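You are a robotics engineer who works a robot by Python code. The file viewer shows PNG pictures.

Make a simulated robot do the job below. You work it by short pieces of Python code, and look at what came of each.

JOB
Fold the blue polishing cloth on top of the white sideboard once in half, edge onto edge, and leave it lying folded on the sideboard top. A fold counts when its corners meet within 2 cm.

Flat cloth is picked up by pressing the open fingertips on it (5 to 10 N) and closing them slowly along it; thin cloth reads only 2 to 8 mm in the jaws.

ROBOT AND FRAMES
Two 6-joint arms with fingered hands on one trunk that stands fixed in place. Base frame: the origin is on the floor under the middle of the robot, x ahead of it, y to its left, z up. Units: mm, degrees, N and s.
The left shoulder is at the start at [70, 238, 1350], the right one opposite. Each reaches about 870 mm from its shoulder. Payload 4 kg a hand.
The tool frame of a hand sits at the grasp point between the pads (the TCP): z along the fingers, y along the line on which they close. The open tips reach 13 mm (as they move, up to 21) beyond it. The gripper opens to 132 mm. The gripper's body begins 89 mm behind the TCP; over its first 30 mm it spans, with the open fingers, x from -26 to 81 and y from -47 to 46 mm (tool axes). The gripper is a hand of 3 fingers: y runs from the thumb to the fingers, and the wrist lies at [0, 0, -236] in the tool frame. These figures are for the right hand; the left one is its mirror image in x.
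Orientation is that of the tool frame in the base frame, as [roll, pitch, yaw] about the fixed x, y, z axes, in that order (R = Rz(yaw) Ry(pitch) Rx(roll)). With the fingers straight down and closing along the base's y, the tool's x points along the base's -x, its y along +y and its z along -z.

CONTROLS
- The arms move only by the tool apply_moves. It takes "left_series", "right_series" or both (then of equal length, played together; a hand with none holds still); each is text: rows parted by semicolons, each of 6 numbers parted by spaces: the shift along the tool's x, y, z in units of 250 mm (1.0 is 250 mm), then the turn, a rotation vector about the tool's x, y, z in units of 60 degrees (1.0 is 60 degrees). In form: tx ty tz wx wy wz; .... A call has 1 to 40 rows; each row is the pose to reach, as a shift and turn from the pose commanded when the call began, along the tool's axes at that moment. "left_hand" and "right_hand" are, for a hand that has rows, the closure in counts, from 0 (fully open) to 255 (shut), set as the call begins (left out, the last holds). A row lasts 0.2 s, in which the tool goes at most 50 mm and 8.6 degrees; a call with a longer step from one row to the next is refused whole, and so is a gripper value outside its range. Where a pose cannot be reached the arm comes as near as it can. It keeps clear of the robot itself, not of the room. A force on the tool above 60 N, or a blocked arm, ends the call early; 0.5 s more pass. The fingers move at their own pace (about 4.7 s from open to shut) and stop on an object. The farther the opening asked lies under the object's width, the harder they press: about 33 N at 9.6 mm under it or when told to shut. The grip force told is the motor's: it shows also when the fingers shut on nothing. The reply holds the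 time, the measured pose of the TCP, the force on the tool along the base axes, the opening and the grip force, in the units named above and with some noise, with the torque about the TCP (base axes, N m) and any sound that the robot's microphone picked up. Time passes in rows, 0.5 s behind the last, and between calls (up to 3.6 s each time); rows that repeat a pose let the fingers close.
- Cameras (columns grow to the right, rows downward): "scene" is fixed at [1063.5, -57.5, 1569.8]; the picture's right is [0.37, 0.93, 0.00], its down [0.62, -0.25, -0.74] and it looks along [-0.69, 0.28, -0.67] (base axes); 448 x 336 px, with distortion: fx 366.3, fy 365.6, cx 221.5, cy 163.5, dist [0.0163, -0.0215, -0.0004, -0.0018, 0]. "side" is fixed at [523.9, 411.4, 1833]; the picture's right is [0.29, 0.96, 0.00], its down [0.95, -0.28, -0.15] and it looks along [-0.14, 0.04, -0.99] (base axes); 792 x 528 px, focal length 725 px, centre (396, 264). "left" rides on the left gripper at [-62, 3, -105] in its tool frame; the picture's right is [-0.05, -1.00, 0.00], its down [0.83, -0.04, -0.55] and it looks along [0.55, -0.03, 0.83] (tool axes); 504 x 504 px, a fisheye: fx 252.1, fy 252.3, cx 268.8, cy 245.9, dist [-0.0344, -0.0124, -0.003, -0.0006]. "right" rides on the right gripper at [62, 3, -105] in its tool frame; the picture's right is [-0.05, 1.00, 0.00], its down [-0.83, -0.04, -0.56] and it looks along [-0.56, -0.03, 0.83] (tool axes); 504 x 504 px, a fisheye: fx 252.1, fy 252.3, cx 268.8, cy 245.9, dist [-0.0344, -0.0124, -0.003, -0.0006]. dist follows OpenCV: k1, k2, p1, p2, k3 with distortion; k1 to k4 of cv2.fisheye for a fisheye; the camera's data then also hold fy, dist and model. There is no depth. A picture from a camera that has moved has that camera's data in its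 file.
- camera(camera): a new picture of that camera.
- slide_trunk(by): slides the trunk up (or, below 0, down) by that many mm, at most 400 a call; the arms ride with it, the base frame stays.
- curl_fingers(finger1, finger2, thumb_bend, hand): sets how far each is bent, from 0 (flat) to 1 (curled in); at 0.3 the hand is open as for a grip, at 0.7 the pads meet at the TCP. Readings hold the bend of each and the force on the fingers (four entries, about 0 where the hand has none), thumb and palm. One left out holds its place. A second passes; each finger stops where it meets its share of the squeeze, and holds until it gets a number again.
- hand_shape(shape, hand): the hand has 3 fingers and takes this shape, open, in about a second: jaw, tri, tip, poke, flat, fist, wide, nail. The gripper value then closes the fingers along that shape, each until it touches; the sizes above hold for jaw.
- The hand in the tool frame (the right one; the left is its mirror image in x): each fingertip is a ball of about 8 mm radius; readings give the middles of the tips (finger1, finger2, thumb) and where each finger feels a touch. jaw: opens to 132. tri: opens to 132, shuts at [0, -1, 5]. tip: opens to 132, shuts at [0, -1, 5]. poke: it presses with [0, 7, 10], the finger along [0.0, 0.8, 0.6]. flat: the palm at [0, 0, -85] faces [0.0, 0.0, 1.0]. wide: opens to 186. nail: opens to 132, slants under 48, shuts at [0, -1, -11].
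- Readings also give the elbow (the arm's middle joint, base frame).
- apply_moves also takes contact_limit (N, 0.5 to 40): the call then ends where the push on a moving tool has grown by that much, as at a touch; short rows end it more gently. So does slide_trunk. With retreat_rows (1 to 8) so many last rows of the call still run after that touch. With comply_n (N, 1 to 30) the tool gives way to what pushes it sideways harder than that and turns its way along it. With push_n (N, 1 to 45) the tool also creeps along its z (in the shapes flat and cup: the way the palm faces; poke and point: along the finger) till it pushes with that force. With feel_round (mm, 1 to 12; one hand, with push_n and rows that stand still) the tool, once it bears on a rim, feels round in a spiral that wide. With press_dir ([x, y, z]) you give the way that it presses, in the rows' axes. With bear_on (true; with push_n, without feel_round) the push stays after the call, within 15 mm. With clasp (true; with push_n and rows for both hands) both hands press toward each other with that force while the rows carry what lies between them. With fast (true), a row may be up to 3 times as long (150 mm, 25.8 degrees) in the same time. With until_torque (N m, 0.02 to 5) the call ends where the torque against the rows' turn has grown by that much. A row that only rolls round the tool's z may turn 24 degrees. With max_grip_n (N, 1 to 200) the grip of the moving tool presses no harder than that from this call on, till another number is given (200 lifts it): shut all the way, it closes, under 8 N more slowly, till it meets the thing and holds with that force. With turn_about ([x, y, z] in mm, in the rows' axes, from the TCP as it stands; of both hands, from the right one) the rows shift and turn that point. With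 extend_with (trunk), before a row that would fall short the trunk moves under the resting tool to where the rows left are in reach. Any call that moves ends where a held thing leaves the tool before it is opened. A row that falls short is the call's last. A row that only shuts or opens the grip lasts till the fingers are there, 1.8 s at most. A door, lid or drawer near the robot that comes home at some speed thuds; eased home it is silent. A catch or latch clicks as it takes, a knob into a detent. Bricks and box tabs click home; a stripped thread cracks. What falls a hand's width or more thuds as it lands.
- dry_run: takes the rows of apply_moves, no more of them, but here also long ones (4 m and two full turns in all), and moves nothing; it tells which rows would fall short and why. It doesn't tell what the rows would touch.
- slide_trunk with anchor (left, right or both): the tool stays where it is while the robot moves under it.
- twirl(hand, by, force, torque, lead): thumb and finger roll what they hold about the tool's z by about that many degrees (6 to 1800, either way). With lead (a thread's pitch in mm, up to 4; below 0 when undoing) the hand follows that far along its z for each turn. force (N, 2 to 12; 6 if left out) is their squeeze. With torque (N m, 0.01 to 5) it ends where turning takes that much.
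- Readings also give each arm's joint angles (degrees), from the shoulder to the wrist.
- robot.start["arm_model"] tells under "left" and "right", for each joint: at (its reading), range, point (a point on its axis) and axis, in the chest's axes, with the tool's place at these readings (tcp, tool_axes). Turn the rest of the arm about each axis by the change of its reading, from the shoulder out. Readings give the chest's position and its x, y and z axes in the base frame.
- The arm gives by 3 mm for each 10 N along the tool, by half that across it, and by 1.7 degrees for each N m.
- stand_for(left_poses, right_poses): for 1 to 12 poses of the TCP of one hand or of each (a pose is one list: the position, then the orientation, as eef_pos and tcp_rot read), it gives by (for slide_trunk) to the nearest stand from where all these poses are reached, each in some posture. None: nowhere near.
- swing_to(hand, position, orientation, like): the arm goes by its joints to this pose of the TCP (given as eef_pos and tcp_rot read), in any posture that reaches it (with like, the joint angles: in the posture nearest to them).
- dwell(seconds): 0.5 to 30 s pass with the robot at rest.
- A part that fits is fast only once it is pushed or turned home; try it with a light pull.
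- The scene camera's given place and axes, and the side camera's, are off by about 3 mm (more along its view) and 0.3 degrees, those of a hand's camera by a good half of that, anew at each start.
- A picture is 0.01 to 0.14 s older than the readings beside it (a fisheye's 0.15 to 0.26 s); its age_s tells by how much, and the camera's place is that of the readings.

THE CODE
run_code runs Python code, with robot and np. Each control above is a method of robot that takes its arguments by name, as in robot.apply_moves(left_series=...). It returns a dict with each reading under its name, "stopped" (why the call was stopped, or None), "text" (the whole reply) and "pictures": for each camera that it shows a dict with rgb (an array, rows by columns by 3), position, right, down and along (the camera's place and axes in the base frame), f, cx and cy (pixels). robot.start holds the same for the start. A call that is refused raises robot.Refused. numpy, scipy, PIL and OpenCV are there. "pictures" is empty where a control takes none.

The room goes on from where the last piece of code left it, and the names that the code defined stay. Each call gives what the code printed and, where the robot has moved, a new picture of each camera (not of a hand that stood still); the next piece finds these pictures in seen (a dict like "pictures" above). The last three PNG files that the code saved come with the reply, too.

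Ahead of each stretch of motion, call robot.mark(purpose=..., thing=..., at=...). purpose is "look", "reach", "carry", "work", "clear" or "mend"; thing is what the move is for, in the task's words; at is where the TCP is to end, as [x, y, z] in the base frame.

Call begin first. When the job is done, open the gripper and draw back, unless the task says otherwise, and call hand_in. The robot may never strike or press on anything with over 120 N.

Request:
begin()

```text
The code runs in /workdir/runs/start0.
time_s: 0.0
left_eef_pos: [388.4, 401.2, 1020.1]
left_tcp_rot: [-179.9, -0.1, -179.9]
left_wrist_force: [-0.1, -0.1, 0.4]
left_torque: [0.01, 0.01, 0.01]
left_finger_gap: 132.2
left_grip_force: 0.2
left_shape: jaw
left_bend: [0.3, 0.3, 0.3]
left_finger forces: [0.0, 0.1, 0.0, 0.1, 0.0, 0.1]
left_fingertips: [[-11.7, 74.5, 5.1], [11.9, 74.2, 5.6], [0.1, -74.9, 3.8]]
left_joint angles: [-0.3, 61.3, 0.0, 120.5, 64.6, -103.8, 117.2]
left_elbow: [100.9, 519.7, 1199.1]
right_eef_pos: [432.2, -236.7, 902.2]
right_tcp_rot: [-179.9, -0.1, -180.0]
right_wrist_force: [0.8, -0.6, -0.1]
right_torque: [0.05, 0.02, -0.02]
right_finger_gap: 131.9
right_grip_force: 0.1
right_shape: jaw
right_bend: [0.3, 0.3, 0.3]
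right_finger forces: [0.0, 0.1, 0.0, 0.1, 0.0, 0.0]
right_fingertips: [[11.7, 74.1, 5.1], [-11.9, 74.0, 4.6], [-0.3, -75.5, 3.5]]
right_joint angles: [5.8, 0.0, 0.0, 109.1, 0.0, -114.9, -90.0]
right_elbow: [129.7, -238.0, 1036.3]
trunk travel left (down, up): [-795.0, 145.0]
chest position: [2.2, 1.6, 1348.8]
chest axes: [[1.0, 0.0, -0.0018], [0.0, 1.0, -0.0009], [0.0018, 0.0009, 1.0]]
at 0 s; pictures: scene, right, left, side
```

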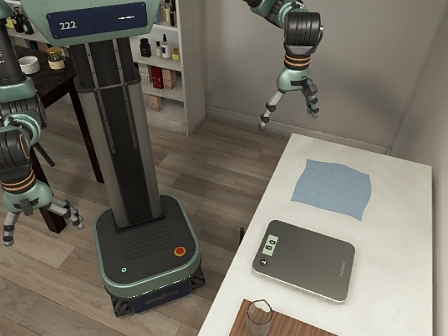

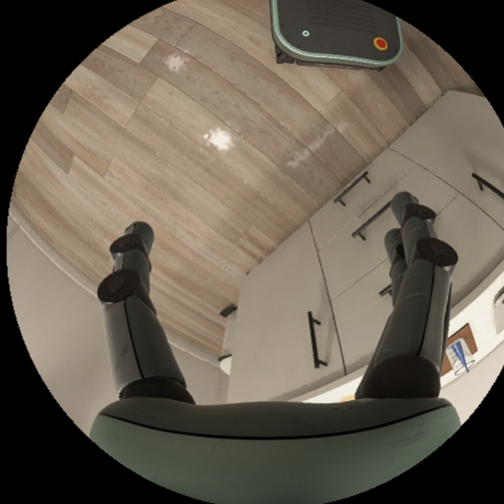

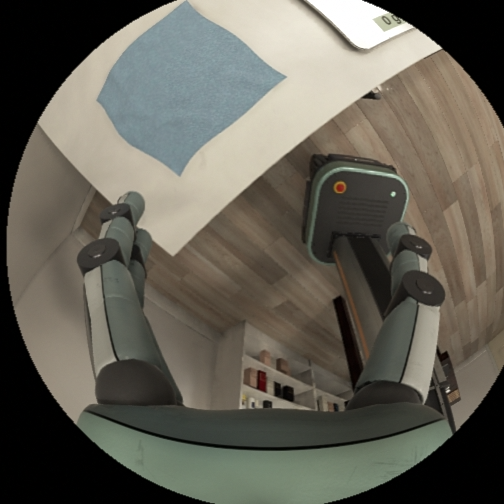

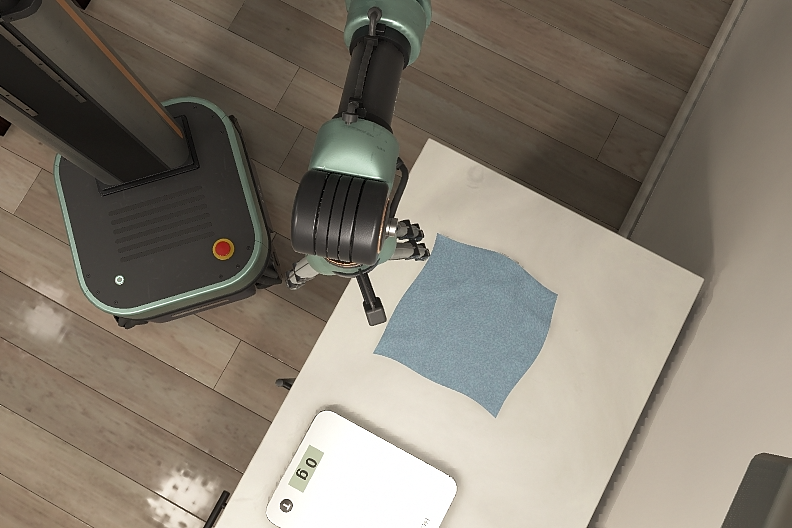

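```python
import cv2
from PIL import Image
S=robot.start
print(S.keys())
P=S['pictures']
for k,v in P.items():
    print(k,{a:(b if a!='rgb' else b.shape) for a,b in v.items()})
print(S['arm_model'])
def crop(p,box,s,name):
    im=Image.fromarray(p['rgb']).crop(box)
    im=im.resize((im.width*s,im.height*s),Image.BICUBIC); im.save(name)
crop(P['side'],(350,210,590,440),4,'a.png')
crop(P['scene'],(270,120,440,250),6,'b.png')
crop(P['left'],(70,0,320,200),4,'c.png')
```

```text
dict_keys(['stopped', 'text', 'time_s', 'left_eef_pos', 'left_tcp_rot', 'left_wrist_force', 'left_torque', 'left_finger_gap', 'left_grip_force', 'left_shape', 'left_bend', 'left_finger forces', 'left_fingertips', 'left_joint angles', 'left_elbow', 'right_eef_pos', 'right_tcp_rot', 'right_wrist_force', 'right_torque', 'right_finger_gap', 'right_grip_force', 'right_shape', 'right_bend', 'right_finger forces', 'right_fingertips', 'right_joint angles', 'right_elbow', 'trunk travel left (down, up)', 'chest position', 'chest axes', 'pictures', 'arm_model'])
scene {'position': array([1063.5,  -57.5, 1569.8]), 'right': array([0.3743, 0.9273, 0.    ]), 'down': array([ 0.6189, -0.2498, -0.7447]), 'along': array([-0.6905,  0.2788, -0.6674]), 'f': 366.3, 'cx': 221.5, 'cy': 163.5, 'fy': 365.6, 'dist': array([ 0.0163, -0.0215, -0.0004, -0.0018,  0.    ]), 'model': 'radial', 'age_s': 0.098, 'rgb': (336, 448, 3)}
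right {'position': array([ 371.2, -234.9, 1007.4]), 'right': array([ 0.053 ,  0.9985, -0.0015]), 'down': array([ 0.8307, -0.0433,  0.5551]), 'along': array([ 0.5543, -0.0307, -0.8318]), 'f': 252.1, 'cx': 268.8, 'cy': 245.9, 'fy': 252.3, 'dist': array([-0.0344, -0.0124, -0.003 , -0.0006]), 'model': 'fisheye', 'age_s': 0.178, 'rgb': (504, 504, 3)}
left {'position': array([ 450.6,  404.7, 1125. ]), 'right': array([ 5.150e-02, -9.986e-01,  1.000e-04]), 'down': array([-0.8305, -0.0427,  0.5554]), 'along': array([-0.5547, -0.0287, -0.8316]), 'f': 252.1, 'cx': 268.8, 'cy': 245.9, 'fy': 252.3, 'dist': array([-0.0344, -0.0124, -0.003 , -0.0006]), 'model': 'fisheye', 'age_s': 0.209, 'rgb': (504, 504, 3)}
side {'position': array([ 523.9,  411.4, 1833. ]), 'right': array([0.2867, 0.958 , 0.    ]), 'down': array([ 0.9474, -0.2835, -0.1488]), 'along': array([-0.1426,  0.0427, -0.9889]), 'f': 725.3, 'cx': 396.0, 'cy': 264.0, 'age_s': 0.112, 'rgb': (528, 792, 3)}
{'left': {'at': [-0.26, 61.27, 0.0, 120.46, 64.56, -103.83, 117.24], 'range': [[-66.0, 170.0], [-23.0, 147.0], [0.0, 0.0], [2.0, 144.0], [-164.0, 164.0], [-115.0, 115.0], [-172.0, 172.0]], 'point': [[67.6, 166.6, 0.7], [67.6, 236.4, 0.8], [67.4, 320.8, -45.4], [97.1, 517.7, -153.1], [199.3, 495.4, -141.2], [384.3, 400.0, -89.6], [384.5, 400.0, -144.6]], 'axis': [[0.0, -1.0, -0.0009], [1.0, 0.0, -0.0028], [0.0, 0.0, 0.0], [-0.0025, -0.4799, -0.8773], [-0.8627, 0.4447, -0.2408], [-0.4578, -0.8891, -0.002], [-0.0025, -0.0009, 1.0]], 'slides': [False, False, False, False, False, False, False], 'tcp': [384.9, 400.2, -325.9], 'tool_axes': [[-1.0, 0.0, -0.0025], [0.0, 1.0, 0.0009], [0.0025, 0.0009, -1.0]]}, 'right': {'at': [5.78, 0.0, 0.0, 109.14, 0.0, -114.87, -90.0], 'range': [[-66.0, 170.0], [-23.0, 147.0], [0.0, 0.0], [2.0, 144.0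], [-164.0, 164.0], [-115.0, 115.0], [-172.0, 172.0]], 'point': [[67.6, -169.1, 0.4], [67.6, -238.9, 0.3], [77.4, -238.8, -95.3], [130.2, -238.6, -315.4], [234.3, -238.7, -299.9], [428.7, -238.7, -209.1], [428.9, -238.7, -264.1]], 'axis': [[0.0, -1.0, -0.0009], [-0.9947, 0.0001, -0.1025], [0.0, 0.0, 0.0], [0.0, -1.0, -0.0008], [0.9061, -0.0004, 0.423], [0.0, -1.0, -0.0008], [0.0027, 0.0008, -1.0]], 'slides': [False, False, False, False, False, False, False], 'tcp': [429.3, -238.6, -445.5], 'tool_axes': [[-1.0, 0.0001, -0.0027], [0.0001, 1.0, 0.0008], [0.0027, 0.0008, -1.0]]}}
at 0 s; pictures: a.png, b.png, c.png
```

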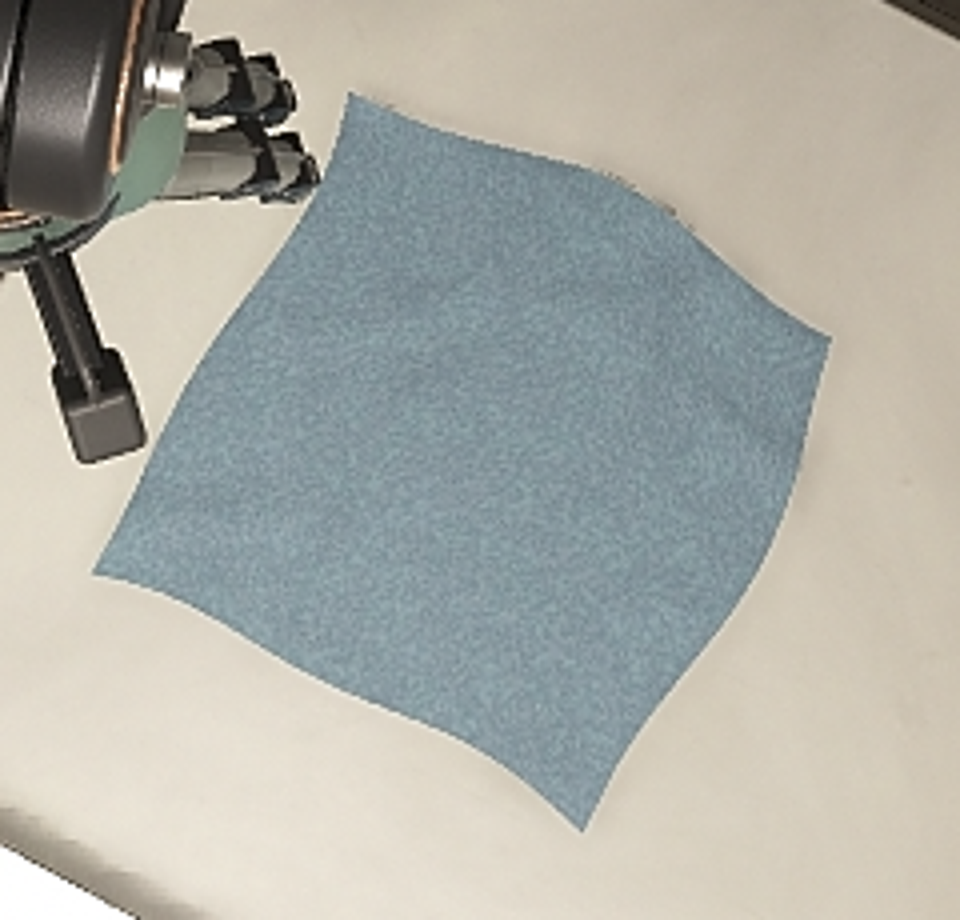

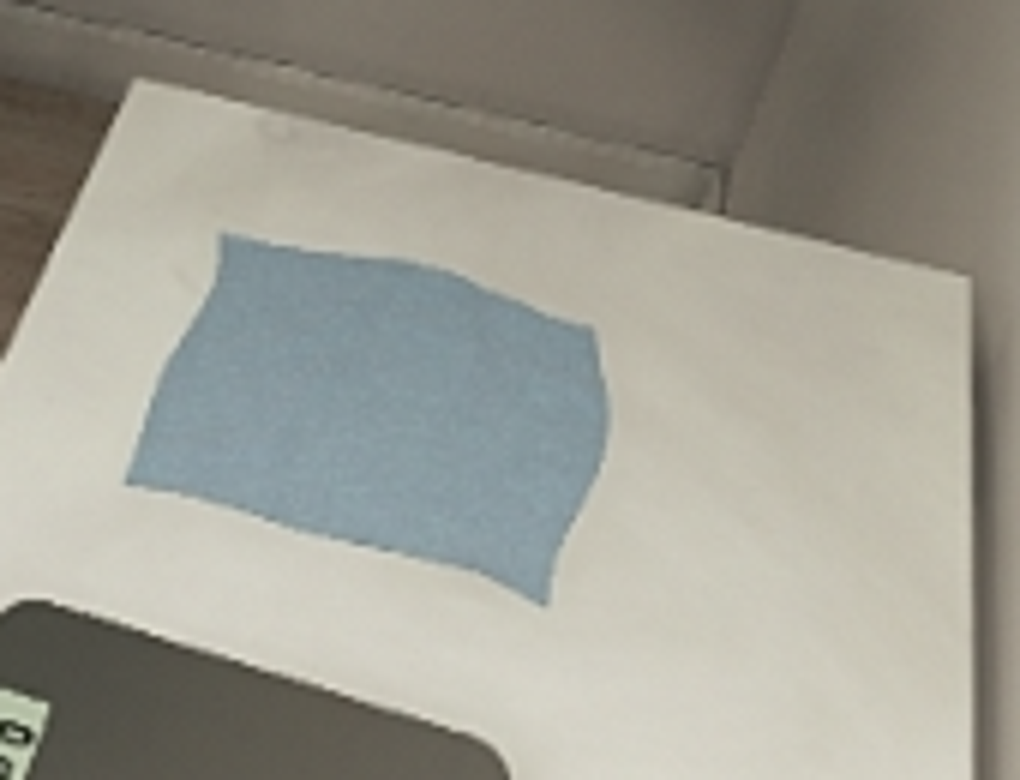

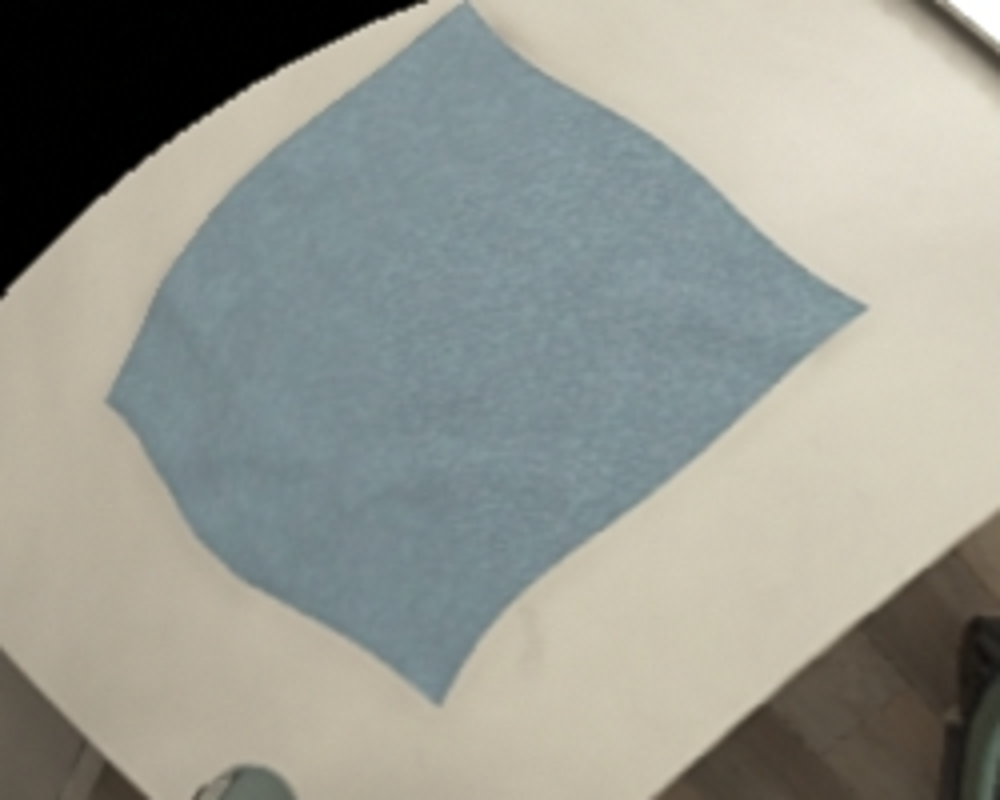

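```python
from scipy.spatial.transform import Rotation as Rot
np.set_printoptions(precision=1,suppress=True,linewidth=160)
def ray(p,u,v):
    K=np.array([[p['f'],0,p['cx']],[0,p.get('fy',p['f']),p['cy']],[0,0,1]])
    pt=np.array([[[u,v]]],float)
    m=p.get('model')
    if m=='fisheye': x,y=cv2.fisheye.undistortPoints(pt,K,np.array(p['dist']))[0,0]
    elif m=='radial': x,y=cv2.undistortPoints(pt,K,np.array(p['dist']))[0,0]
    else: x,y=(u-p['cx'])/p['f'],(v-p['cy'])/p['f']
    d=x*p['right']+y*p['down']+p['along']
    return np.array(p['position']),d/np.linalg.norm(d)
def proj(p,X):
    X=np.atleast_2d(X)-p['position']
    c=np.stack([X@p['right'],X@p['down'],X@p['along']],1)
    K=np.array([[p['f'],0,p['cx']],[0,p.get('fy',p['f']),p['cy']],[0,0,1]])
    m=p.get('model')
    if m=='fisheye': return cv2.fisheye.projectPoints(c[None],np.zeros(3),np.zeros(3),K,np.array(p['dist']))[0][0]
    return cv2.projectPoints(c,np.zeros(3),np.zeros(3),K,np.array(p.get('dist',np.zeros(5))))[0][:,0]
def tri(rs):
    A=np.zeros((3,3));b=np.zeros(3)
    for o,d in rs:
        M=np.eye(3)-np.outer(d,d);A+=M;b+=M@o
    X=np.linalg.solve(A,b)
    return X,[round(float(np.linalg.norm(np.cross(X-o,d))),1) for o,d in rs]
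def onz(p,u,v,z):
    o,d=ray(p,u,v);return o+d*(z-o[2])/d[2]
sd=lambda x,y:(350+x/4-.5,210+y/4-.5)
sc=lambda x,y:(270+x/6-.5,120+y/6-.5)
lf=lambda x,y:(70+x/4-.5,y/4-.5)
C={'A':(sd(349,91),sc(221,233),lf(440,708)),'B':(sd(832,339),sc(594,327),lf(105,401)),'C':(sd(584,833),sc(549,607),lf(466,0)),'D':(sd(93,573),sc(125,484),lf(869,307))}
for k,(a,b,c) in C.items():
    rs=[ray(P['side'],*a),ray(P['scene'],*b),ray(P['left'],*c)]
    print(k,tri(rs),tri(rs[:2]),tri(rs[1:]))
print('table',tri([ray(P['side'],428.5,138),ray(P['scene'],*sc(135,78)),ray(P['left'],173,256)]))
print('table',tri([ray(P['side'],703,278),ray(P['scene'],*sc(972,277))]))
```

```text
A (array([345.7, 525.1, 800.1]), [1.8, 0.1, 1.9]) (array([346.9, 525.3, 800.6]), [0.8, 0.8]) (array([343.8, 525.6, 798.3]), [0.8, 0.8])
B (array([481.1, 663.3, 800.1]), [2.6, 2.0, 0.6]) (array([481.7, 663. , 801. ]), [2.3, 2.3]) (array([480.4, 661.5, 801.2]), [0.5, 0.5])
C (array([621.2, 525.3, 799.1]), [2.3, 1.1, 1.8]) (array([621.6, 525.7, 800.5]), [1.5, 1.5]) (array([620.2, 524. , 799.8]), [0.8, 0.8])
D (array([485.3, 386.3, 800.4]), [2.6, 0.3, 2.5]) (array([486.3, 387.1, 800.9]), [1.4, 1.4]) (array([484.3, 385.4, 800.5]), [1.2, 1.2])
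table (array([205.9, 555. , 798. ]), [2.2, 1.0, 2.0])
table (array([520.5, 873.6, 796.8]), [0.4, 0.4])
at 0 s; pictures: none, as the robot has not moved
```

```python
def grab(cam,n=4):
    ps=[robot.camera(camera=cam)['pictures'][cam] for _ in range(n)]
    p=dict(ps[-1]); p['rgb']=np.mean([q['rgb'].astype(float) for q in ps],0).round().astype(np.uint8)
    return p
A=np.array([345.7,525.1,800]);B=np.array([481.1,663.3,800]);Cc=np.array([621.2,525.3,800]);D=np.array([485.3,386.3,800])
O=(A+B+Cc+D)/4
es=(A+D-B-Cc);es/=np.linalg.norm(es)   # fold direction: toward robot
ez=np.array([0,0,1.]); et=np.cross(ez,es)
print(O,es*100,et*100)
def W(s,t,h=0): return O+s*es+t*et+h*ez
def L(X): X=np.array(X)-O; return np.array([X@es,X@et,X@ez])
for k,X in zip('ABCD',(A,B,Cc,D)): print(k,L(X))
def rect(p,h=0,R=150,k=3,grid=True):
    g=(np.arange(2*R*k)+.5)/k-R
    T,Sx=np.meshgrid(g,g)
    X=O+Sx.reshape(-1,1)*es+T.reshape(-1,1)*et+h*ez
    uv=proj(p,X).reshape(2*R*k,2*R*k,2).astype(np.float32)
    im=cv2.remap(p['rgb'],uv[...,0],uv[...,1],cv2.INTER_CUBIC)
    if grid:
        for a in range(-R+50,R,50):
            for b in range(-R+50,R,50):
                cv2.drawMarker(im,(int((a+R)*k),int((b+R)*k)),(255,0,0),cv2.MARKER_CROSS,8,1)
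    return im
r=robot.camera(camera='side');print(r['text'])
ps0=grab('side',6);pl0=grab('left',6);pc0=grab('scene',6)
Image.fromarray(rect(ps0)).save('a.png')
Image.fromarray(rect(pl0)).save('b.png')
g=cv2.GaussianBlur(rect(pl0,grid=False).astype(float).mean(2),(0,0),4)
m=np.median(g[300:600,300:600])
Image.fromarray(np.clip((g-m)*8+128,0,255).astype(np.uint8)).save('c.png')
print(robot.camera(camera='side')['text'])
```

```text
[483.3 525.  800. ] [-69.9 -71.5   0. ] [ 71.5 -69.9   0. ]
A [ 96.2 -98.4   0. ]
B [-97.3 -98.3   0. ]
C [-96.7  98.3   0. ]
D [97.7 98.4  0. ]
taken
taken
at 0 s; pictures: a.png, b.png, c.png
```

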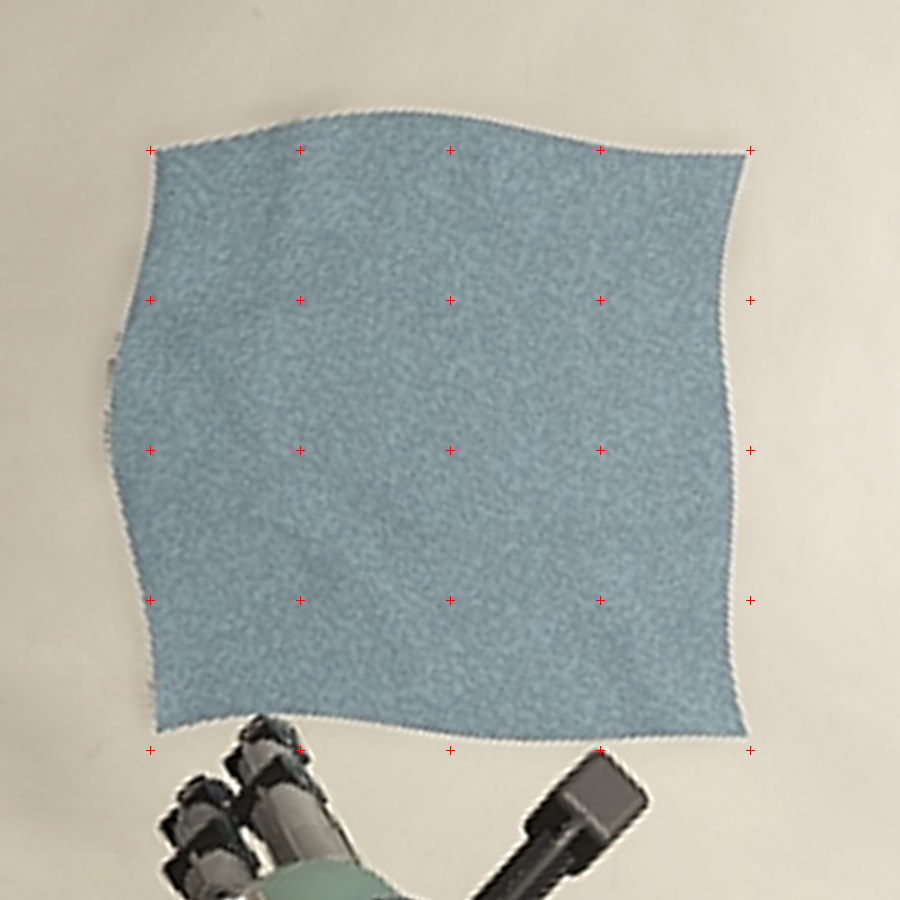

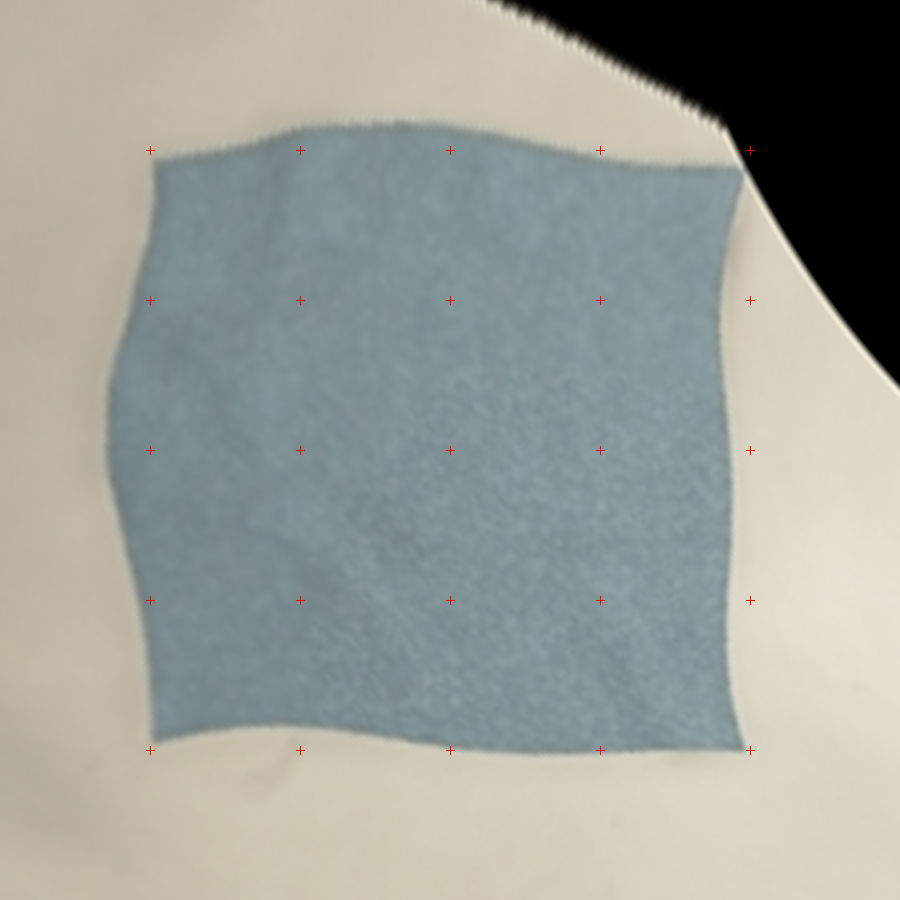

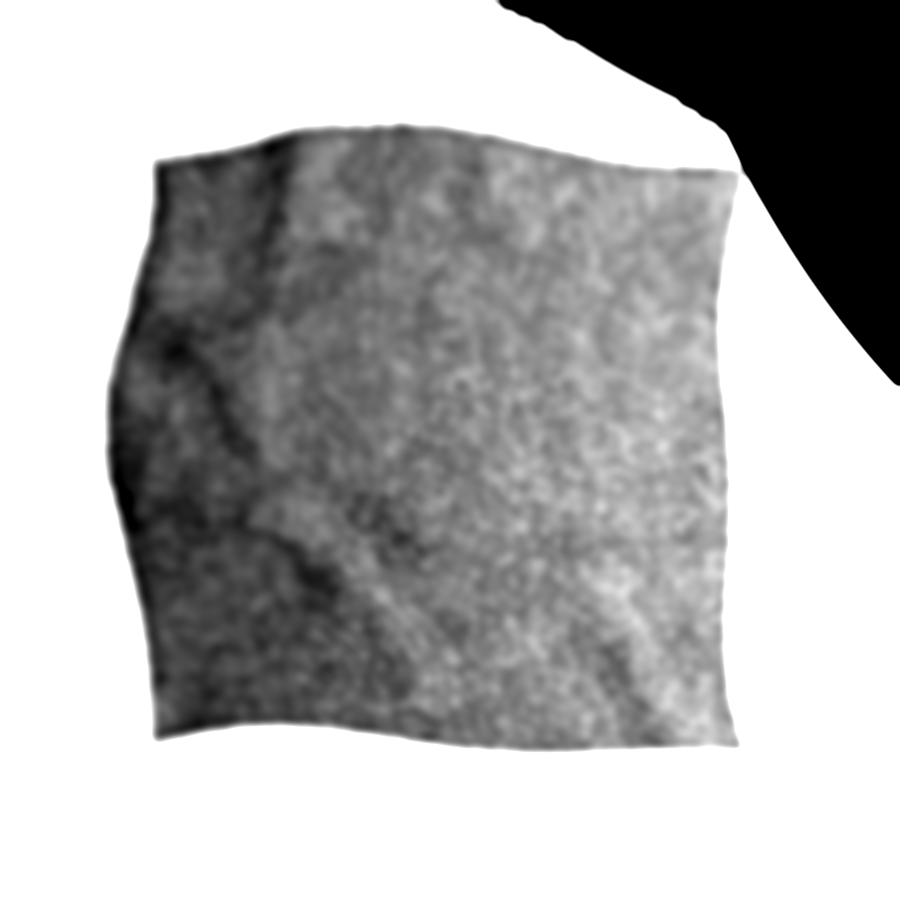

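```python
import time
def Rtool(tilt,sign=1):
    # tilt>0: hand leans toward +s (fingers point to -s). sign=1: tool y (fingers side) toward +s
    a=np.radians(tilt)
    z=-np.cos(a)*ez-np.sin(a)*es
    y=sign*(np.cos(a)*es-np.sin(a)*ez)
    return np.stack([np.cross(y,z),y,z],1)
def eul(R): return Rot.from_matrix(R).as_euler('xyz',degrees=True)
for sg in (1,-1):
    poses=[list(W(s,0,h))+list(eul(Rtool(t,sg))) for s,h,t in [(-90,70,0),(-90,10,0),(-40,60,15),(20,70,30),(90,25,45),(150,100,45)]]
    print(sg,eul(Rtool(0,sg)),robot.stand_for(left_poses=[[float(x) for x in p] for p in poses])['text'])
# subpixel outline
def outline(p):
    im=rect(p,grid=False).astype(float)
    b=im[...,2]-im[...,0]
    m=(b>0).astype(np.uint8)
    n,lab,st,_=cv2.connectedComponentsWithStats(m)
    return lab==lab[450,450]
for p in (ps0,pl0,pc0):
    m=outline(p)
    print(np.array([np.argmax(m[:,int((t+150)*3)])/3-150 for t in range(-90,91,10)]))
```

```text
1 [180.    0.  -44.4] by: None
-1 [-180.     0.   135.6] by: None
[-101.  -102.7 -104.7 -107.  -109.3 -111.  -112.  -112.7 -112.3 -111.3 -110.  -108.  -105.7 -103.7 -101.7 -100.   -98.7  -98.7  -98.3]
[ -97.3  -99.  -100.7 -103.3 -106.3 -107.7 -108.  -108.3 -108.  -107.7 -105.7 -103.7 -101.3  -99.   -96.7  -95.3  -94.7  -94.   -94. ]
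[ -97.3  -99.7 -101.3 -103.7 -106.3 -108.3 -109.3 -109.3 -109.3 -108.7 -107.  -105.  -103.  -100.3  -98.3  -96.7  -95.3  -95.3  -95.3]
at 0 s; pictures: scene, side
```

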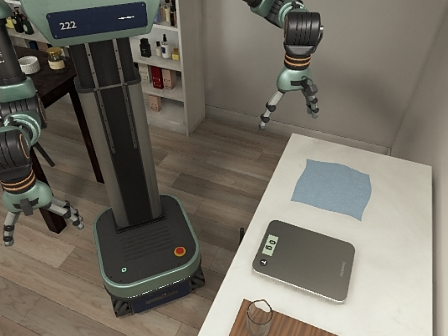

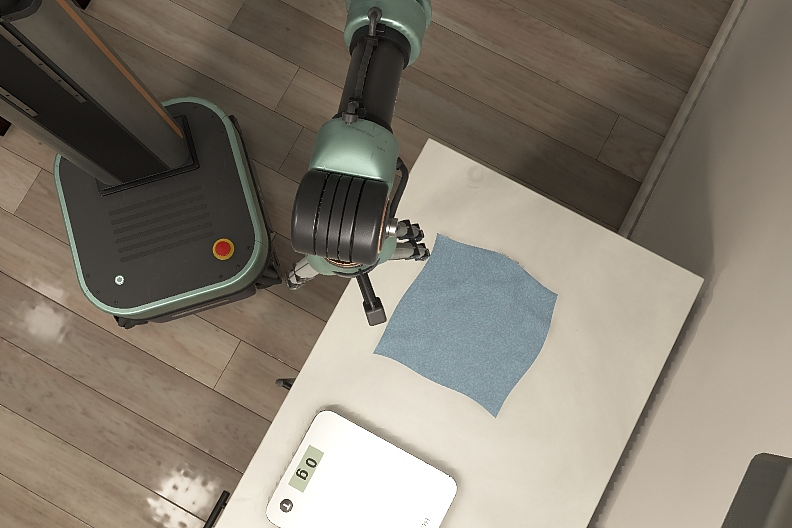

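```python
from scipy.optimize import least_squares
AM=S['arm_model']['left']
q0=np.array(AM['at']);rng=np.array(AM['range']);pts=np.array(AM['point']);axs=np.array(AM['axis'])
CH=np.array(S['chest position']);CA=np.array(S['chest axes']).T
idx=[0,1,3,4,5,6]
def fk(q6,dz=0):
    R=np.eye(3);t=np.zeros(3);el=None
    for j,i in enumerate(idx):
        Ri=Rot.from_rotvec(axs[i]/np.linalg.norm(axs[i])*np.radians(q6[j]-q0[i])).as_matrix()
        if i==3: el=R@pts[i]+t
        t=R@(pts[i]-Ri@pts[i])+t;R=R@Ri
    p=R@np.array(AM['tcp'])+t
    return CH+CA@p+[0,0,dz],CA@R@np.array(AM['tool_axes']).T,CH+CA@el+[0,0,dz]
def ik(p,R,dz=0,qi=None):
    qi=q0[idx] if qi is None else qi
    def f(q):
        a,b,_=fk(q,dz);return np.r_[a-p,Rot.from_matrix(b@R.T).as_rotvec()*300]
    r=least_squares(f,np.clip(qi,rng[idx,0]+.01,rng[idx,1]-.01),bounds=(rng[idx,0],rng[idx,1]))
    return r.x,np.linalg.norm(r.fun),fk(r.x,dz)[2]
for dz in (-100,-150,-200):
    print(dz);q=None
    for s,h,t in [(-90,70,0),(-95,10,0),(-40,60,15),(20,70,30),(90,25,0),(90,25,20),(90,25,35),(90,25,45),(90,25,60),(130,60,30)]:
        q,e,el=ik(W(s,0,h),Rtool(t,-1),dz,q);print((s,h,t),q,round(e,1),el)
print('away')
for dz in (-100,-200,-300):
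    print(dz);q=None
    for s,h,t in [(90,10,0),(0,70,-15),(-100,25,0),(-100,25,-10),(-100,25,-20)]:
        q,e,el=ik(W(s,0,h),Rtool(t,-1),dz,q);print((s,h,t),q,round(e,1),el)
def Rgen(d,tilt,sign):
    a=np.radians(tilt)
    z=-np.cos(a)*ez-np.sin(a)*d
    y=sign*(np.cos(a)*d-np.sin(a)*ez)
    return np.stack([np.cross(y,z),y,z],1)
for nm,d,sg in (('AB->CD',et,-1),('CD->AB',-et,1)):
  for dz in (-150,-250):
    print(nm,dz);q=None
    for s,h,t in [(-90,10,0),(0,70,25),(90,25,30),(90,25,45),(90,25,60)]:
        q,e,el=ik(O+d*s+ez*h,Rgen(d,t,sg),dz,q);print((s,h,t),q,round(e,1),el)
```

```text
-100
(-90, 70, 0) [ 45.   38.7  45.9  26.5 -97.2  19.6] 0.0 [ 267.8  438.6 1093.6]
(-95, 10, 0) [ 49.4  35.6  29.4  22.3 -84.9  15. ] 0.0 [ 287.2  424.5 1102.1]
(-40, 60, 15) [ 15.4  46.2  85.2  35.3 -90.8  41. ] 0.0 [ 157.5  469.3 1043.2]
(20, 70, 30) [ -6.5  53.8 111.4  27.1 -82.4  63.2] 0.0 [  78.2  496.7 1057.7]
(90, 25, 0) [  1.4  48.6  99.7  49.2 -97.8  52.9] 0.0 [ 104.9  478.5 1038. ]
(90, 25, 20) [-11.7  49.9 114.8  30.8 -85.9  64.3] 0.0 [  57.4  483.4 1041.2]
(90, 25, 35) [-18.8  42.8 120.7   8.  -80.3  67.5] 0.0 [  22.3  455.7 1016.8]
(90, 25, 45) [-22.5  34.8 121.6  -8.9 -74.4  67.4] 0.0 [ -3.1 421.2 994.7]
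(90, 25, 60) [-26.4  22.8 118.3 -34.9 -61.2  71.5] 0.0 [-34.8 362.1 971.1]
(130, 60, 30) [-20.9  51.7 130.2  18.4 -88.2  75.2] 0.0 [  26.7  489.6 1053. ]
-150
(-90, 70, 0) [  46.9   40.5   51.3   27.2 -104.2   20.9] 0.0 [ 268.3  446.2 1054.6]
(-95, 10, 0) [ 46.9  37.9  41.4  24.9 -94.5  18. ] 0.0 [ 274.9  435.2 1048.5]
(-40, 60, 15) [ 18.   49.9  89.1  39.1 -96.6  42.7] 0.0 [ 162.   483.3 1012.2]
(20, 70, 30) [ -5.3  63.3 115.7  35.7 -85.1  68.2] 0.0 [  86.2  524.5 1053.2]
(90, 25, 0) [   3.    55.   104.3   56.5 -101.    57.5] 0.0 [ 109.1  500.7 1017.3]
(90, 25, 20) [-11.2  60.9 120.   40.2 -87.6  71.3] 0.0 [  68.7  518.1 1040.3]
(90, 25, 35) [-18.5  54.4 127.   16.9 -85.2  75.1] 0.0 [  38.9  498.7 1012.8]
(90, 25, 45) [-22.2  44.9 128.8  -1.6 -82.3  72.4] 0.0 [ 11.8 464.2 977.5]
(90, 25, 60) [-26.7  29.4 126.8 -28.8 -70.1  70.2] 0.0 [-29.  395.5 936.3]
(130, 60, 30) [-21.1  70.2 135.5  31.5 -87.6  88.9] 0.0 [  58.8  539.7 1087.4]
-200
(-90, 70, 0) [  50.8   41.6   54.2   26.6 -110.5   21.1] 0.0 [ 274.4  450.8 1020.7]
(-95, 10, 0) [  48.1   39.8   47.8   25.9 -102.    19.6] 0.0 [ 273.2  443.2 1007.1]
(-40, 60, 15) [  22.2   52.7   91.6   42.  -102.6   43.5] 0.0 [170.9 493.  980.7]
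(20, 70, 30) [ -3.8  74.1 118.6  45.5 -85.3  73.3] 0.0 [  93.9  546.4 1059.9]
(90, 25, 0) [   5.8   61.1  107.5   63.8 -104.    61.3] 0.0 [115.3 518.6 998. ]
(90, 25, 20) [-11.7  76.1 123.8  52.4 -84.   79.8] 0.0 [  83.6  549.3 1068. ]
(90, 25, 35) [-19.1  72.5 132.   29.4 -84.8  87.9] 0.0 [  66.5  543.8 1048.4]
(90, 25, 45) [-21.5  59.5 134.8   8.9 -88.1  82.2] 0.0 [ 38.2 514.4 987.1]
(90, 25, 60) [-25.9  38.9 134.3 -21.8 -79.9  72. ] 0.0 [-12.3 439.2 911.6]
(130, 60, 30) [-19.3  90.  138.7  45.2 -82.9 101.5] 6.9 [  98.1  558.6 1139.5]
away
-100
(90, 10, 0) [  1.1  46.7  98.1  47.1 -96.6  51.5] 0.0 [ 104.1  471.3 1030. ]
(0, 70, -15) [  35.4   40.5   58.9   39.5 -113.5   27.7] 0.0 [ 235.4  446.2 1067.9]
(-100, 25, 0) [ 51.   36.   29.3  21.7 -86.3  14.7] 0.0 [ 290.2  426.3 1109.2]
(-100, 25, -10) [ 62.8  35.5  10.8  17.4 -85.4   9.8] 24.8 [ 315.6  424.1 1156.5]
(-100, 25, -20) [ 62.9  36.   10.8  18.9 -91.7   9.4] 56.8 [ 314.3  426.5 1157.7]
-200
(90, 10, 0) [   4.8   59.4  106.7   61.6 -103.1   60.3] 0.0 [113.3 513.8 988.9]
(0, 70, -15) [  27.9   53.5   77.8   60.6 -115.    40.3] 44.8 [185.6 495.7 994.8]
(-100, 25, 0) [  50.8   39.8   46.4   24.6 -103.    18.7] 0.0 [ 279.5  443.3 1016.7]
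(-100, 25, -10) [ 73.2  36.9  10.8  11.6 -96.2   9.5] 7.9 [ 323.9  430.5 1103.9]
(-100, 25, -20) [  72.9   37.4   10.8   13.4 -102.1    9.3] 39.9 [ 322.1  432.6 1103. ]
-300
(90, 10, 0) [  15.5   66.6  109.7   73.  -112.4   65.1] 0.0 [132.7 532.2 934.5]
(0, 70, -15) [  26.1   68.    88.7   80.1 -115.    50.8] 74.5 [149.4 535.3 954.7]
(-100, 25, 0) [  60.    41.    49.9   21.1 -114.8   17.9] 0.0 [294.4 448.2 954.3]
(-100, 25, -10) [  84.3   37.3   10.8    5.1 -105.7    9.1] 2.8 [ 326.4  432.4 1053.6]
(-100, 25, -20) [  83.6   37.8   10.8    7.1 -111.5    9.2] 34.3 [ 324.7  434.7 1050.6]
AB->CD -150
(-90, 10, 0) [  3.6  63.5  82.5  63.2 -90.3 128.9] 0.0 [ 108.8  524.8 1058.2]
(0, 70, 25) [  41.8   27.9   59.9   -2.7 -115.   113.3] 45.5 [ 280.7  388.3 1007.9]
(90, 25, 30) [  48.3   14.9   48.7  -16.5 -114.1  118.3] 0.0 [ 321.1  320.3 1015.6]
(90, 25, 45) [  65.5    9.7   10.8  -32.  -103.6  125.7] 1.9 [ 369.7  291.8 1095.3]
(90, 25, 60) [  62.6    6.6   10.8  -43.4 -108.5  126.3] 32.4 [ 366.3  275.  1079.2]
AB->CD -250
(-90, 10, 0) [  4.1  77.4  88.5  77.3 -93.8 134.2] 0.0 [ 104.7  550.9 1031.9]
(0, 70, 25) [  15.3   65.3  102.5   54.3 -115.   140.2] 107.3 [134.1 529.2 977.9]
(90, 25, 30) [  67.1   14.7   29.4  -21.8 -115.   115.5] 38.3 [ 367.1  319.5 1006.3]
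(90, 25, 45) [  70.8   10.3   17.4  -35.5 -115.   118. ] 17.3 [ 377.5  295.3 1023.9]
(90, 25, 60) [  72.7    7.1    6.6  -46.8 -115.   121.1] 8.1 [ 382.5  277.6 1033.4]
CD->AB -150
(-90, 10, 0) [  32.5   30.2   72.1   26.2 -106.7  126.3] 0.0 [244.  399.1 981.6]
(0, 70, 25) [  0.1  72.1  85.5  91.5 -72.5 128.1] 0.0 [  99.8  543.1 1100.7]
(90, 25, 30) [-32.4  90.   73.6 135.7 -51.5  95.4] 9.3 [  95.1  558.6 1183.2]
(90, 25, 45) [-40.3  88.9  67.7 164.  -53.7  71.1] 1.3 [  88.6  558.5 1175.1]
(90, 25, 60) [-17.8  69.8  55.1 149.4 -70.1  70.7] 0.0 [  64.4  538.9 1084.6]
CD->AB -250
(-90, 10, 0) [  37.3   34.8   78.9   32.1 -115.   129. ] 22.6 [253.2 420.9 908. ]
(0, 70, 25) [ -2.5  90.   88.8 108.8 -70.6 130.7] 1.7 [  99.7  558.6 1098. ]
(90, 25, 30) [-13.7  90.   70.  124.8 -70.9 105.4] 38.9 [  98.9  558.6 1092.1]
(90, 25, 45) [-24.4  90.   61.1 151.5 -69.8  84.1] 39.8 [  97.1  558.6 1086.9]
(90, 25, 60) [-24.9  83.6  56.3 164.  -74.6  72.6] 28.1 [  82.   556.6 1054.5]
at 0 s; pictures: none, as the robot has not moved
```

```python
def pose(p,R): return [float(x) for x in list(p)+list(eul(R))]
for s,h,t in [(-90,70,0),(-90,10,0),(-100,10,0),(-100,10,10),(-40,60,15),(20,70,30),(90,25,0),(90,25,30),(90,25,45),(90,40,60),(120,60,45),(150,100,45)]:
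    print((s,h,t),robot.stand_for(left_poses=[pose(W(s,0,h),Rtool(t,-1))])['text'])
cmdP=np.array(S['left_eef_pos']);cmdR=Rot.from_euler('xyz',S['left_tcp_rot'],degrees=True).as_matrix()
def rows(ps,P0=None,R0=None):
    P0=cmdP if P0 is None else P0;R0=cmdR if R0 is None else R0
    return '; '.join(' '.join('%.5f'%x for x in np.r_[R0.T@(p-P0)/250,np.degrees(Rot.from_matrix(R0.T@R).as_rotvec())/60]) for p,R in ps)
print(robot.dry_run(left_series=rows([(W(-90,0,70+130),Rtool(0,-1)),(W(-95,0,10+130),Rtool(0,-1)),(W(0,0,60+130),Rtool(30,-1)),(W(90,0,30+130),Rtool(50,-1)),(W(130,0,80+130),Rtool(40,-1))]))['text'])
```

```text
(-90, 70, 0) by: -200.0
(-90, 10, 0) by: -300.0
(-100, 10, 0) by: -300.0
(-100, 10, 10) by: -300.0
(-40, 60, 15) by: -100.0
(20, 70, 30) by: 0.0
(90, 25, 0) by: 0.0
(90, 25, 30) by: 0.0
(90, 25, 45) by: 0.0
(90, 40, 60) by: 0.0
(120, 60, 45) by: 0.0
(150, 100, 45) by: 0.0
every row is in reach
left fingertips at the last pose, as now bent (base frame): [[442.0, 466.0, 1056.0], [425.0, 483.0, 1056.0], [353.0, 393.0, 960.0]]
at 0 s; pictures: scene, side
```

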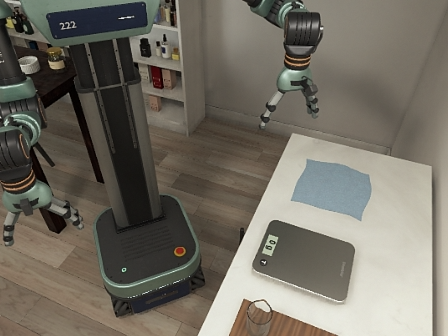

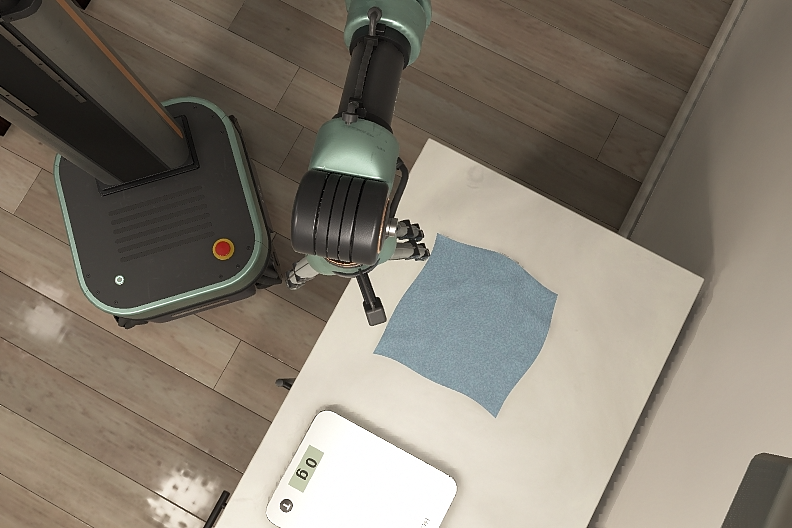

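```python
import scipy.sparse as sp
from scipy.spatial import cKDTree
from scipy.interpolate import PchipInterpolator
def mk(N):
    g=np.linspace(-98,98,N);Sg,Tg=np.meshgrid(g,g,indexing='ij')
    bul=13*np.exp(-((Tg+15)/50)**2)
    Sg=Sg-bul*(98-Sg)/196
    X=np.stack([Sg.ravel(),Tg.ravel(),0*Sg.ravel()],1)
    F=[]
    for i in range(N-1):
        for j in range(N-1):
            a,b,c,d=i*N+j,(i+1)*N+j,(i+1)*N+j+1,i*N+j+1
            F+=[(a,b,c),(a,c,d)]
    F=np.array(F);ed={}
    for f in F:
        for k in range(3): ed.setdefault(tuple(sorted((f[k],f[(k+1)%3]))),[]).append(f[(k+2)%3])
    E=np.array(list(ed));Q=sp.lil_matrix((N*N,N*N))
    cot=lambda u,v:u@v/np.linalg.norm(np.cross(u,v))
    for (a,b),o in ed.items():
        if len(o)<2: continue
        c,d=o;e0=X[b]-X[a];e1=X[c]-X[a];e2=X[d]-X[a];e3=X[c]-X[b];e4=X[d]-X[b]
        c1,c2,c3,c4=cot(e0,e1),cot(e0,e2),cot(-e0,e3),cot(-e0,e4)
        K=np.array([c3+c4,c1+c2,-c1-c3,-c2-c4]);Ar=(np.linalg.norm(np.cross(e0,e1))+np.linalg.norm(np.cross(e0,e2)))/2
        ii=[a,b,c,d]
        for u in range(4):
            for v in range(4): Q[ii[u],ii[v]]+=K[u]*K[v]/Ar
    return X,F,E,Q.tocsr()
def sim(N,c,path,T=2.0,mu=.7,i0=0,half=1):
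    X,F,E,Q=mk(N);x=X.copy();v=0*x;n=N*N;h=196/(N-1);g=9810
    Qa=Q*(g*c**3/h**2);l0=np.linalg.norm(X[E[:,0]]-X[E[:,1]],axis=1)
    Dm=sp.csr_matrix((np.r_[np.ones(len(E)),-np.ones(len(E))],(np.r_[np.arange(len(E)),np.arange(len(E))],np.r_[E[:,0],E[:,1]])));Dt=Dm.T.tocsr()
    k=(11000/h)**2;dt=min(4e-4,1.2/np.sqrt(6*k+64*g*c**3/h**4))
    cols=[j for j in range(N) if abs(X[j,1])<15]
    pin=np.array([(i0+r)*N+j for r in range(2*half+1) for j in cols]);ap=np.array([(i0+half)*N+j for r in range(2*half+1) for j in cols])
    ds=X[pin,0]-X[ap,0];sc_=X[ap,0].mean();lm=abs(ds).max()
    def loc(a): return np.stack([ds*np.cos(a)+X[ap,0]-sc_,X[pin,1],(lm-abs(ds))*np.sin(a)],1)
    am=np.arccos(1.3/lm);P_=np.array([(sc_,0,0)]+list(path),float)
    u=np.r_[0,np.cumsum(np.linalg.norm(np.diff(P_[:,:2],axis=0),axis=1))];ip=PchipInterpolator(u/u[-1],P_)
    n1,n2,n3=int(.3/dt),int(T/dt),int(.6/dt);PP=ip(np.linspace(0,1,n2));snaps=[];lc=loc(am)
    cen0=X[F].mean(1)
    for it in range(n1+n2+n3):
        d=Dm@x;l=np.sqrt((d*d).sum(1));d/=l[:,None]
        f=-Dt@(d*(k*(l-l0)+k*dt*.25*((Dm@v)*d).sum(1))[:,None])-Qa@x-12*v;f[:,2]-=g
        if it%8==0:
            cen=x[F].mean(1);m=cKDTree(x).sparse_distance_matrix(cKDTree(cen),h*.85,output_type='ndarray')
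            vi,fi=m['i'],m['j'];ok=(F[fi]!=vi[:,None]).all(1)&(np.linalg.norm(X[vi]-cen0[fi],axis=1)>h);vi,fi=vi[ok],fi[ok]
            a=x[F[fi,0]];e1=x[F[fi,1]]-a;e2=x[F[fi,2]]-a;nn=np.cross(e1,e2);a2=np.linalg.norm(nn,axis=1);nn/=a2[:,None];w=x[vi]-a
            b1=(np.cross(w,e2)*nn).sum(1)/a2;b2=(np.cross(e1,w)*nn).sum(1)/a2;ds_=(w*nn).sum(1)
            ok=(b1>-.08)&(b2>-.08)&(b1+b2<1.08)&(abs(ds_)<4);vi,fi,b1,b2=vi[ok],fi[ok],b1[ok],b2[ok];nn=nn[ok]*np.sign(ds_[ok])[:,None];nc=len(vi)
            if nc: J=sp.csr_matrix((np.r_[np.ones(nc),b1+b2-1,-b1,-b2],(np.tile(np.arange(nc),4),np.r_[vi,F[fi,0],F[fi,1],F[fi,2]])),shape=(nc,n));Jt=J.T.tocsr()
        if nc:
            pe=2.2-((J@x)*nn).sum(1);rv=J@v;vn=(rv*nn).sum(1);fn=np.maximum(0,(1e5*pe-100*vn))*(pe>0);vt=rv-vn[:,None]*nn;sv=np.sqrt((vt*vt).sum(1))+1e-9
            f+=Jt@(fn[:,None]*nn-vt*np.minimum(mu*fn/sv,.2/dt)[:,None])
        v+=dt*f
        dv=np.maximum(0,-x[:,2]/dt-v[:,2]);v[:,2]+=dv;sv=np.hypot(v[:,0],v[:,1])+1e-9;v[:,:2]*=np.maximum(0,1-mu*dv/sv)[:,None]
        if it<n1: v[pin]=(loc(am*(it+1)/n1)+[sc_,0,0]-x[pin])/dt
        elif it<n1+n2:
            s,hh,a=PP[it-n1];a=np.radians(a);ca,sa=np.cos(a),np.sin(a)
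            v[pin]=(lc@np.array([[ca,0,-sa],[0,1,0],[sa,0,ca]])+[s,0,hh]-x[pin])/dt
        x+=dt*v
        if it in [n1+int(n2*q)-1 for q in (0,.25,.5,.75,1)]+[n1+n2+n3-1]: snaps.append(x.copy())
    return snaps,F,[np.linalg.norm(x[0]-x[n-N]).round(),np.linalg.norm(x[N-1]-x[n-1]).round()]
def draw(x,F,sz=170,view=0):
    im=np.full((sz,sz,3),255,np.uint8)
    V=np.eye(3) if view==0 else Rot.from_euler('zx',[-25,-62],degrees=True).as_matrix()
    y=x@V.T
    for f in F[np.argsort(y[F,2].mean(1))]:
        nn=np.cross(y[f[1]]-y[f[0]],y[f[2]]-y[f[0]]);nn/=np.linalg.norm(nn)
        col=np.array((110,160,230) if nn[2]>0 else (240,160,80))*(.5+.5*abs(nn[2]))
        p=np.int32(np.stack([y[f,0],-y[f,1]],1)*sz/270+sz/2)
        cv2.fillConvexPoly(im,p,col.tolist());cv2.polylines(im,[p],True,(col*.8).tolist())
    return im
high=[(-75,45,15),(-40,75,30),(0,85,45),(45,65,55),(85,25,55),(98,8,55)]
low=[(-80,22,25),(-50,32,50),(0,35,55),(45,30,55),(85,20,55),(98,8,55)]
t0=time.time();out=[]
for c in (10,16,25):
    for nm,p in (('high',high),('low',low)):
        sn,F,e=sim(12,c,p,T=1.5);print(c,nm,e,round(time.time()-t0))
        out.append(np.hstack([draw(x,F,view=1) for x in sn[:-1]]+[draw(sn[-1],F)]))
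Image.fromarray(np.vstack(out)).save('a.png')
```

```text
10 high [np.float64(19.0), np.float64(74.0)] 1
10 low [np.float64(14.0), np.float64(9.0)] 2
16 high [np.float64(50.0), np.float64(96.0)] 4
16 low [np.float64(41.0), np.float64(7.0)] 5
25 high [np.float64(49.0), np.float64(45.0)] 6
25 low [np.float64(49.0), np.float64(43.0)] 7
at 0 s; pictures: a.png
```

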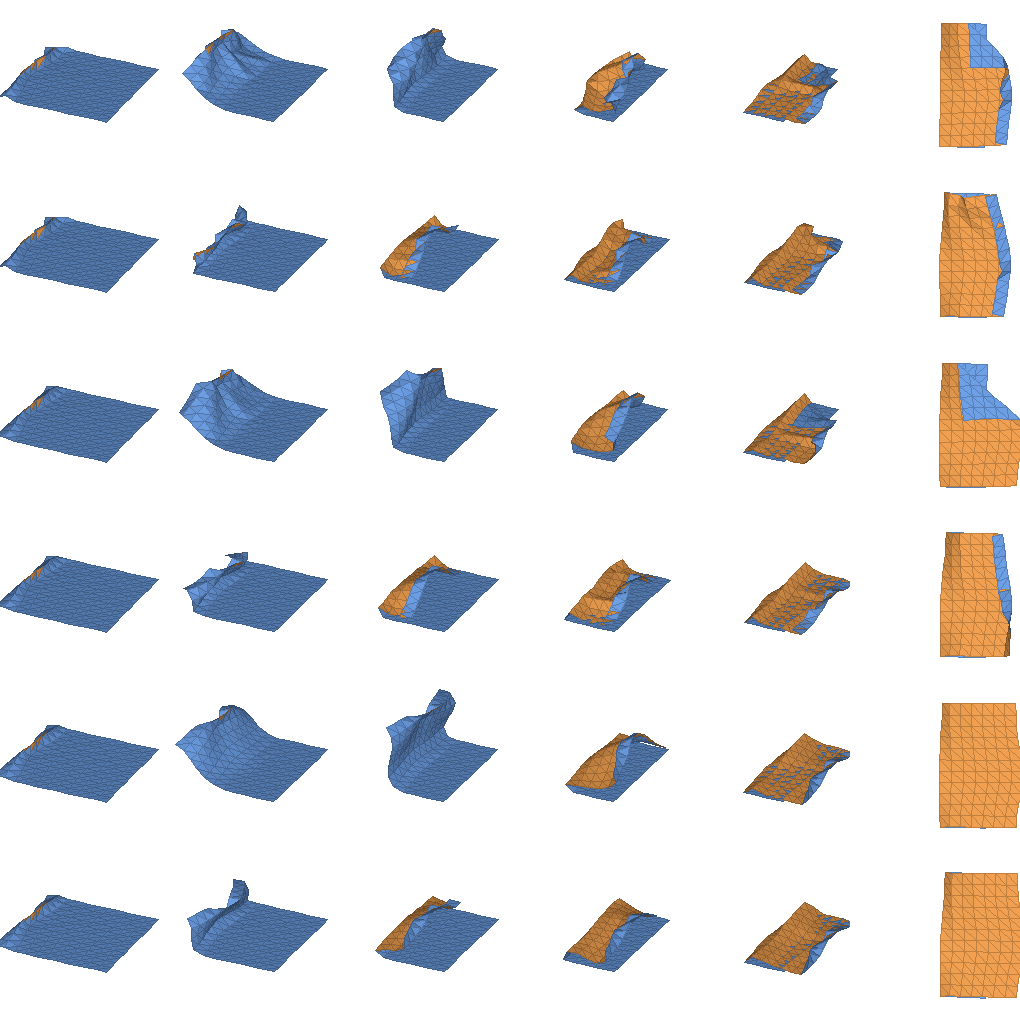

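```python
def mkpath(H,a): return [(-82,.65*H,.4*a),(-50,.95*H,.9*a),(0,H,a),(40,.8*H,a),(70,16,a),(82,8,a)]
t0=time.time();out=[]
for H,a in ((22,45),(33,45),(48,45),(33,0),(33,25),(33,70)):
    row=[];es_=[]
    for N,c in ((9,8),(9,16),(13,7),(13,13),(16,9),(16,15)):
        sn,F,e=sim(N,c,mkpath(H,a),T=2.0);es_.append([int(x) for x in e]);row.append(draw(sn[-1],F))
    print(H,a,es_,round(time.time()-t0));out.append(np.hstack(row))
Image.fromarray(np.vstack(out)).save('a.png')
```

```text
22 45 [[11, 28], [10, 52], [15, 69], [14, 40], [18, 56], [11, 3]] 10
33 45 [[9, 46], [11, 30], [15, 30], [14, 45], [18, 55], [11, 12]] 20
48 45 [[9, 86], [8, 34], [11, 68], [26, 80], [18, 69], [12, 12]] 31
33 0 [[31, 69], [45, 83], [43, 98], [39, 67], [42, 89], [10, 13]] 41
33 25 [[11, 36], [8, 9], [16, 77], [27, 22], [17, 78], [11, 12]] 52
33 70 [[10, 30], [11, 30], [16, 63], [14, 16], [18, 49], [11, 12]] 62
at 0 s; pictures: a.png
```

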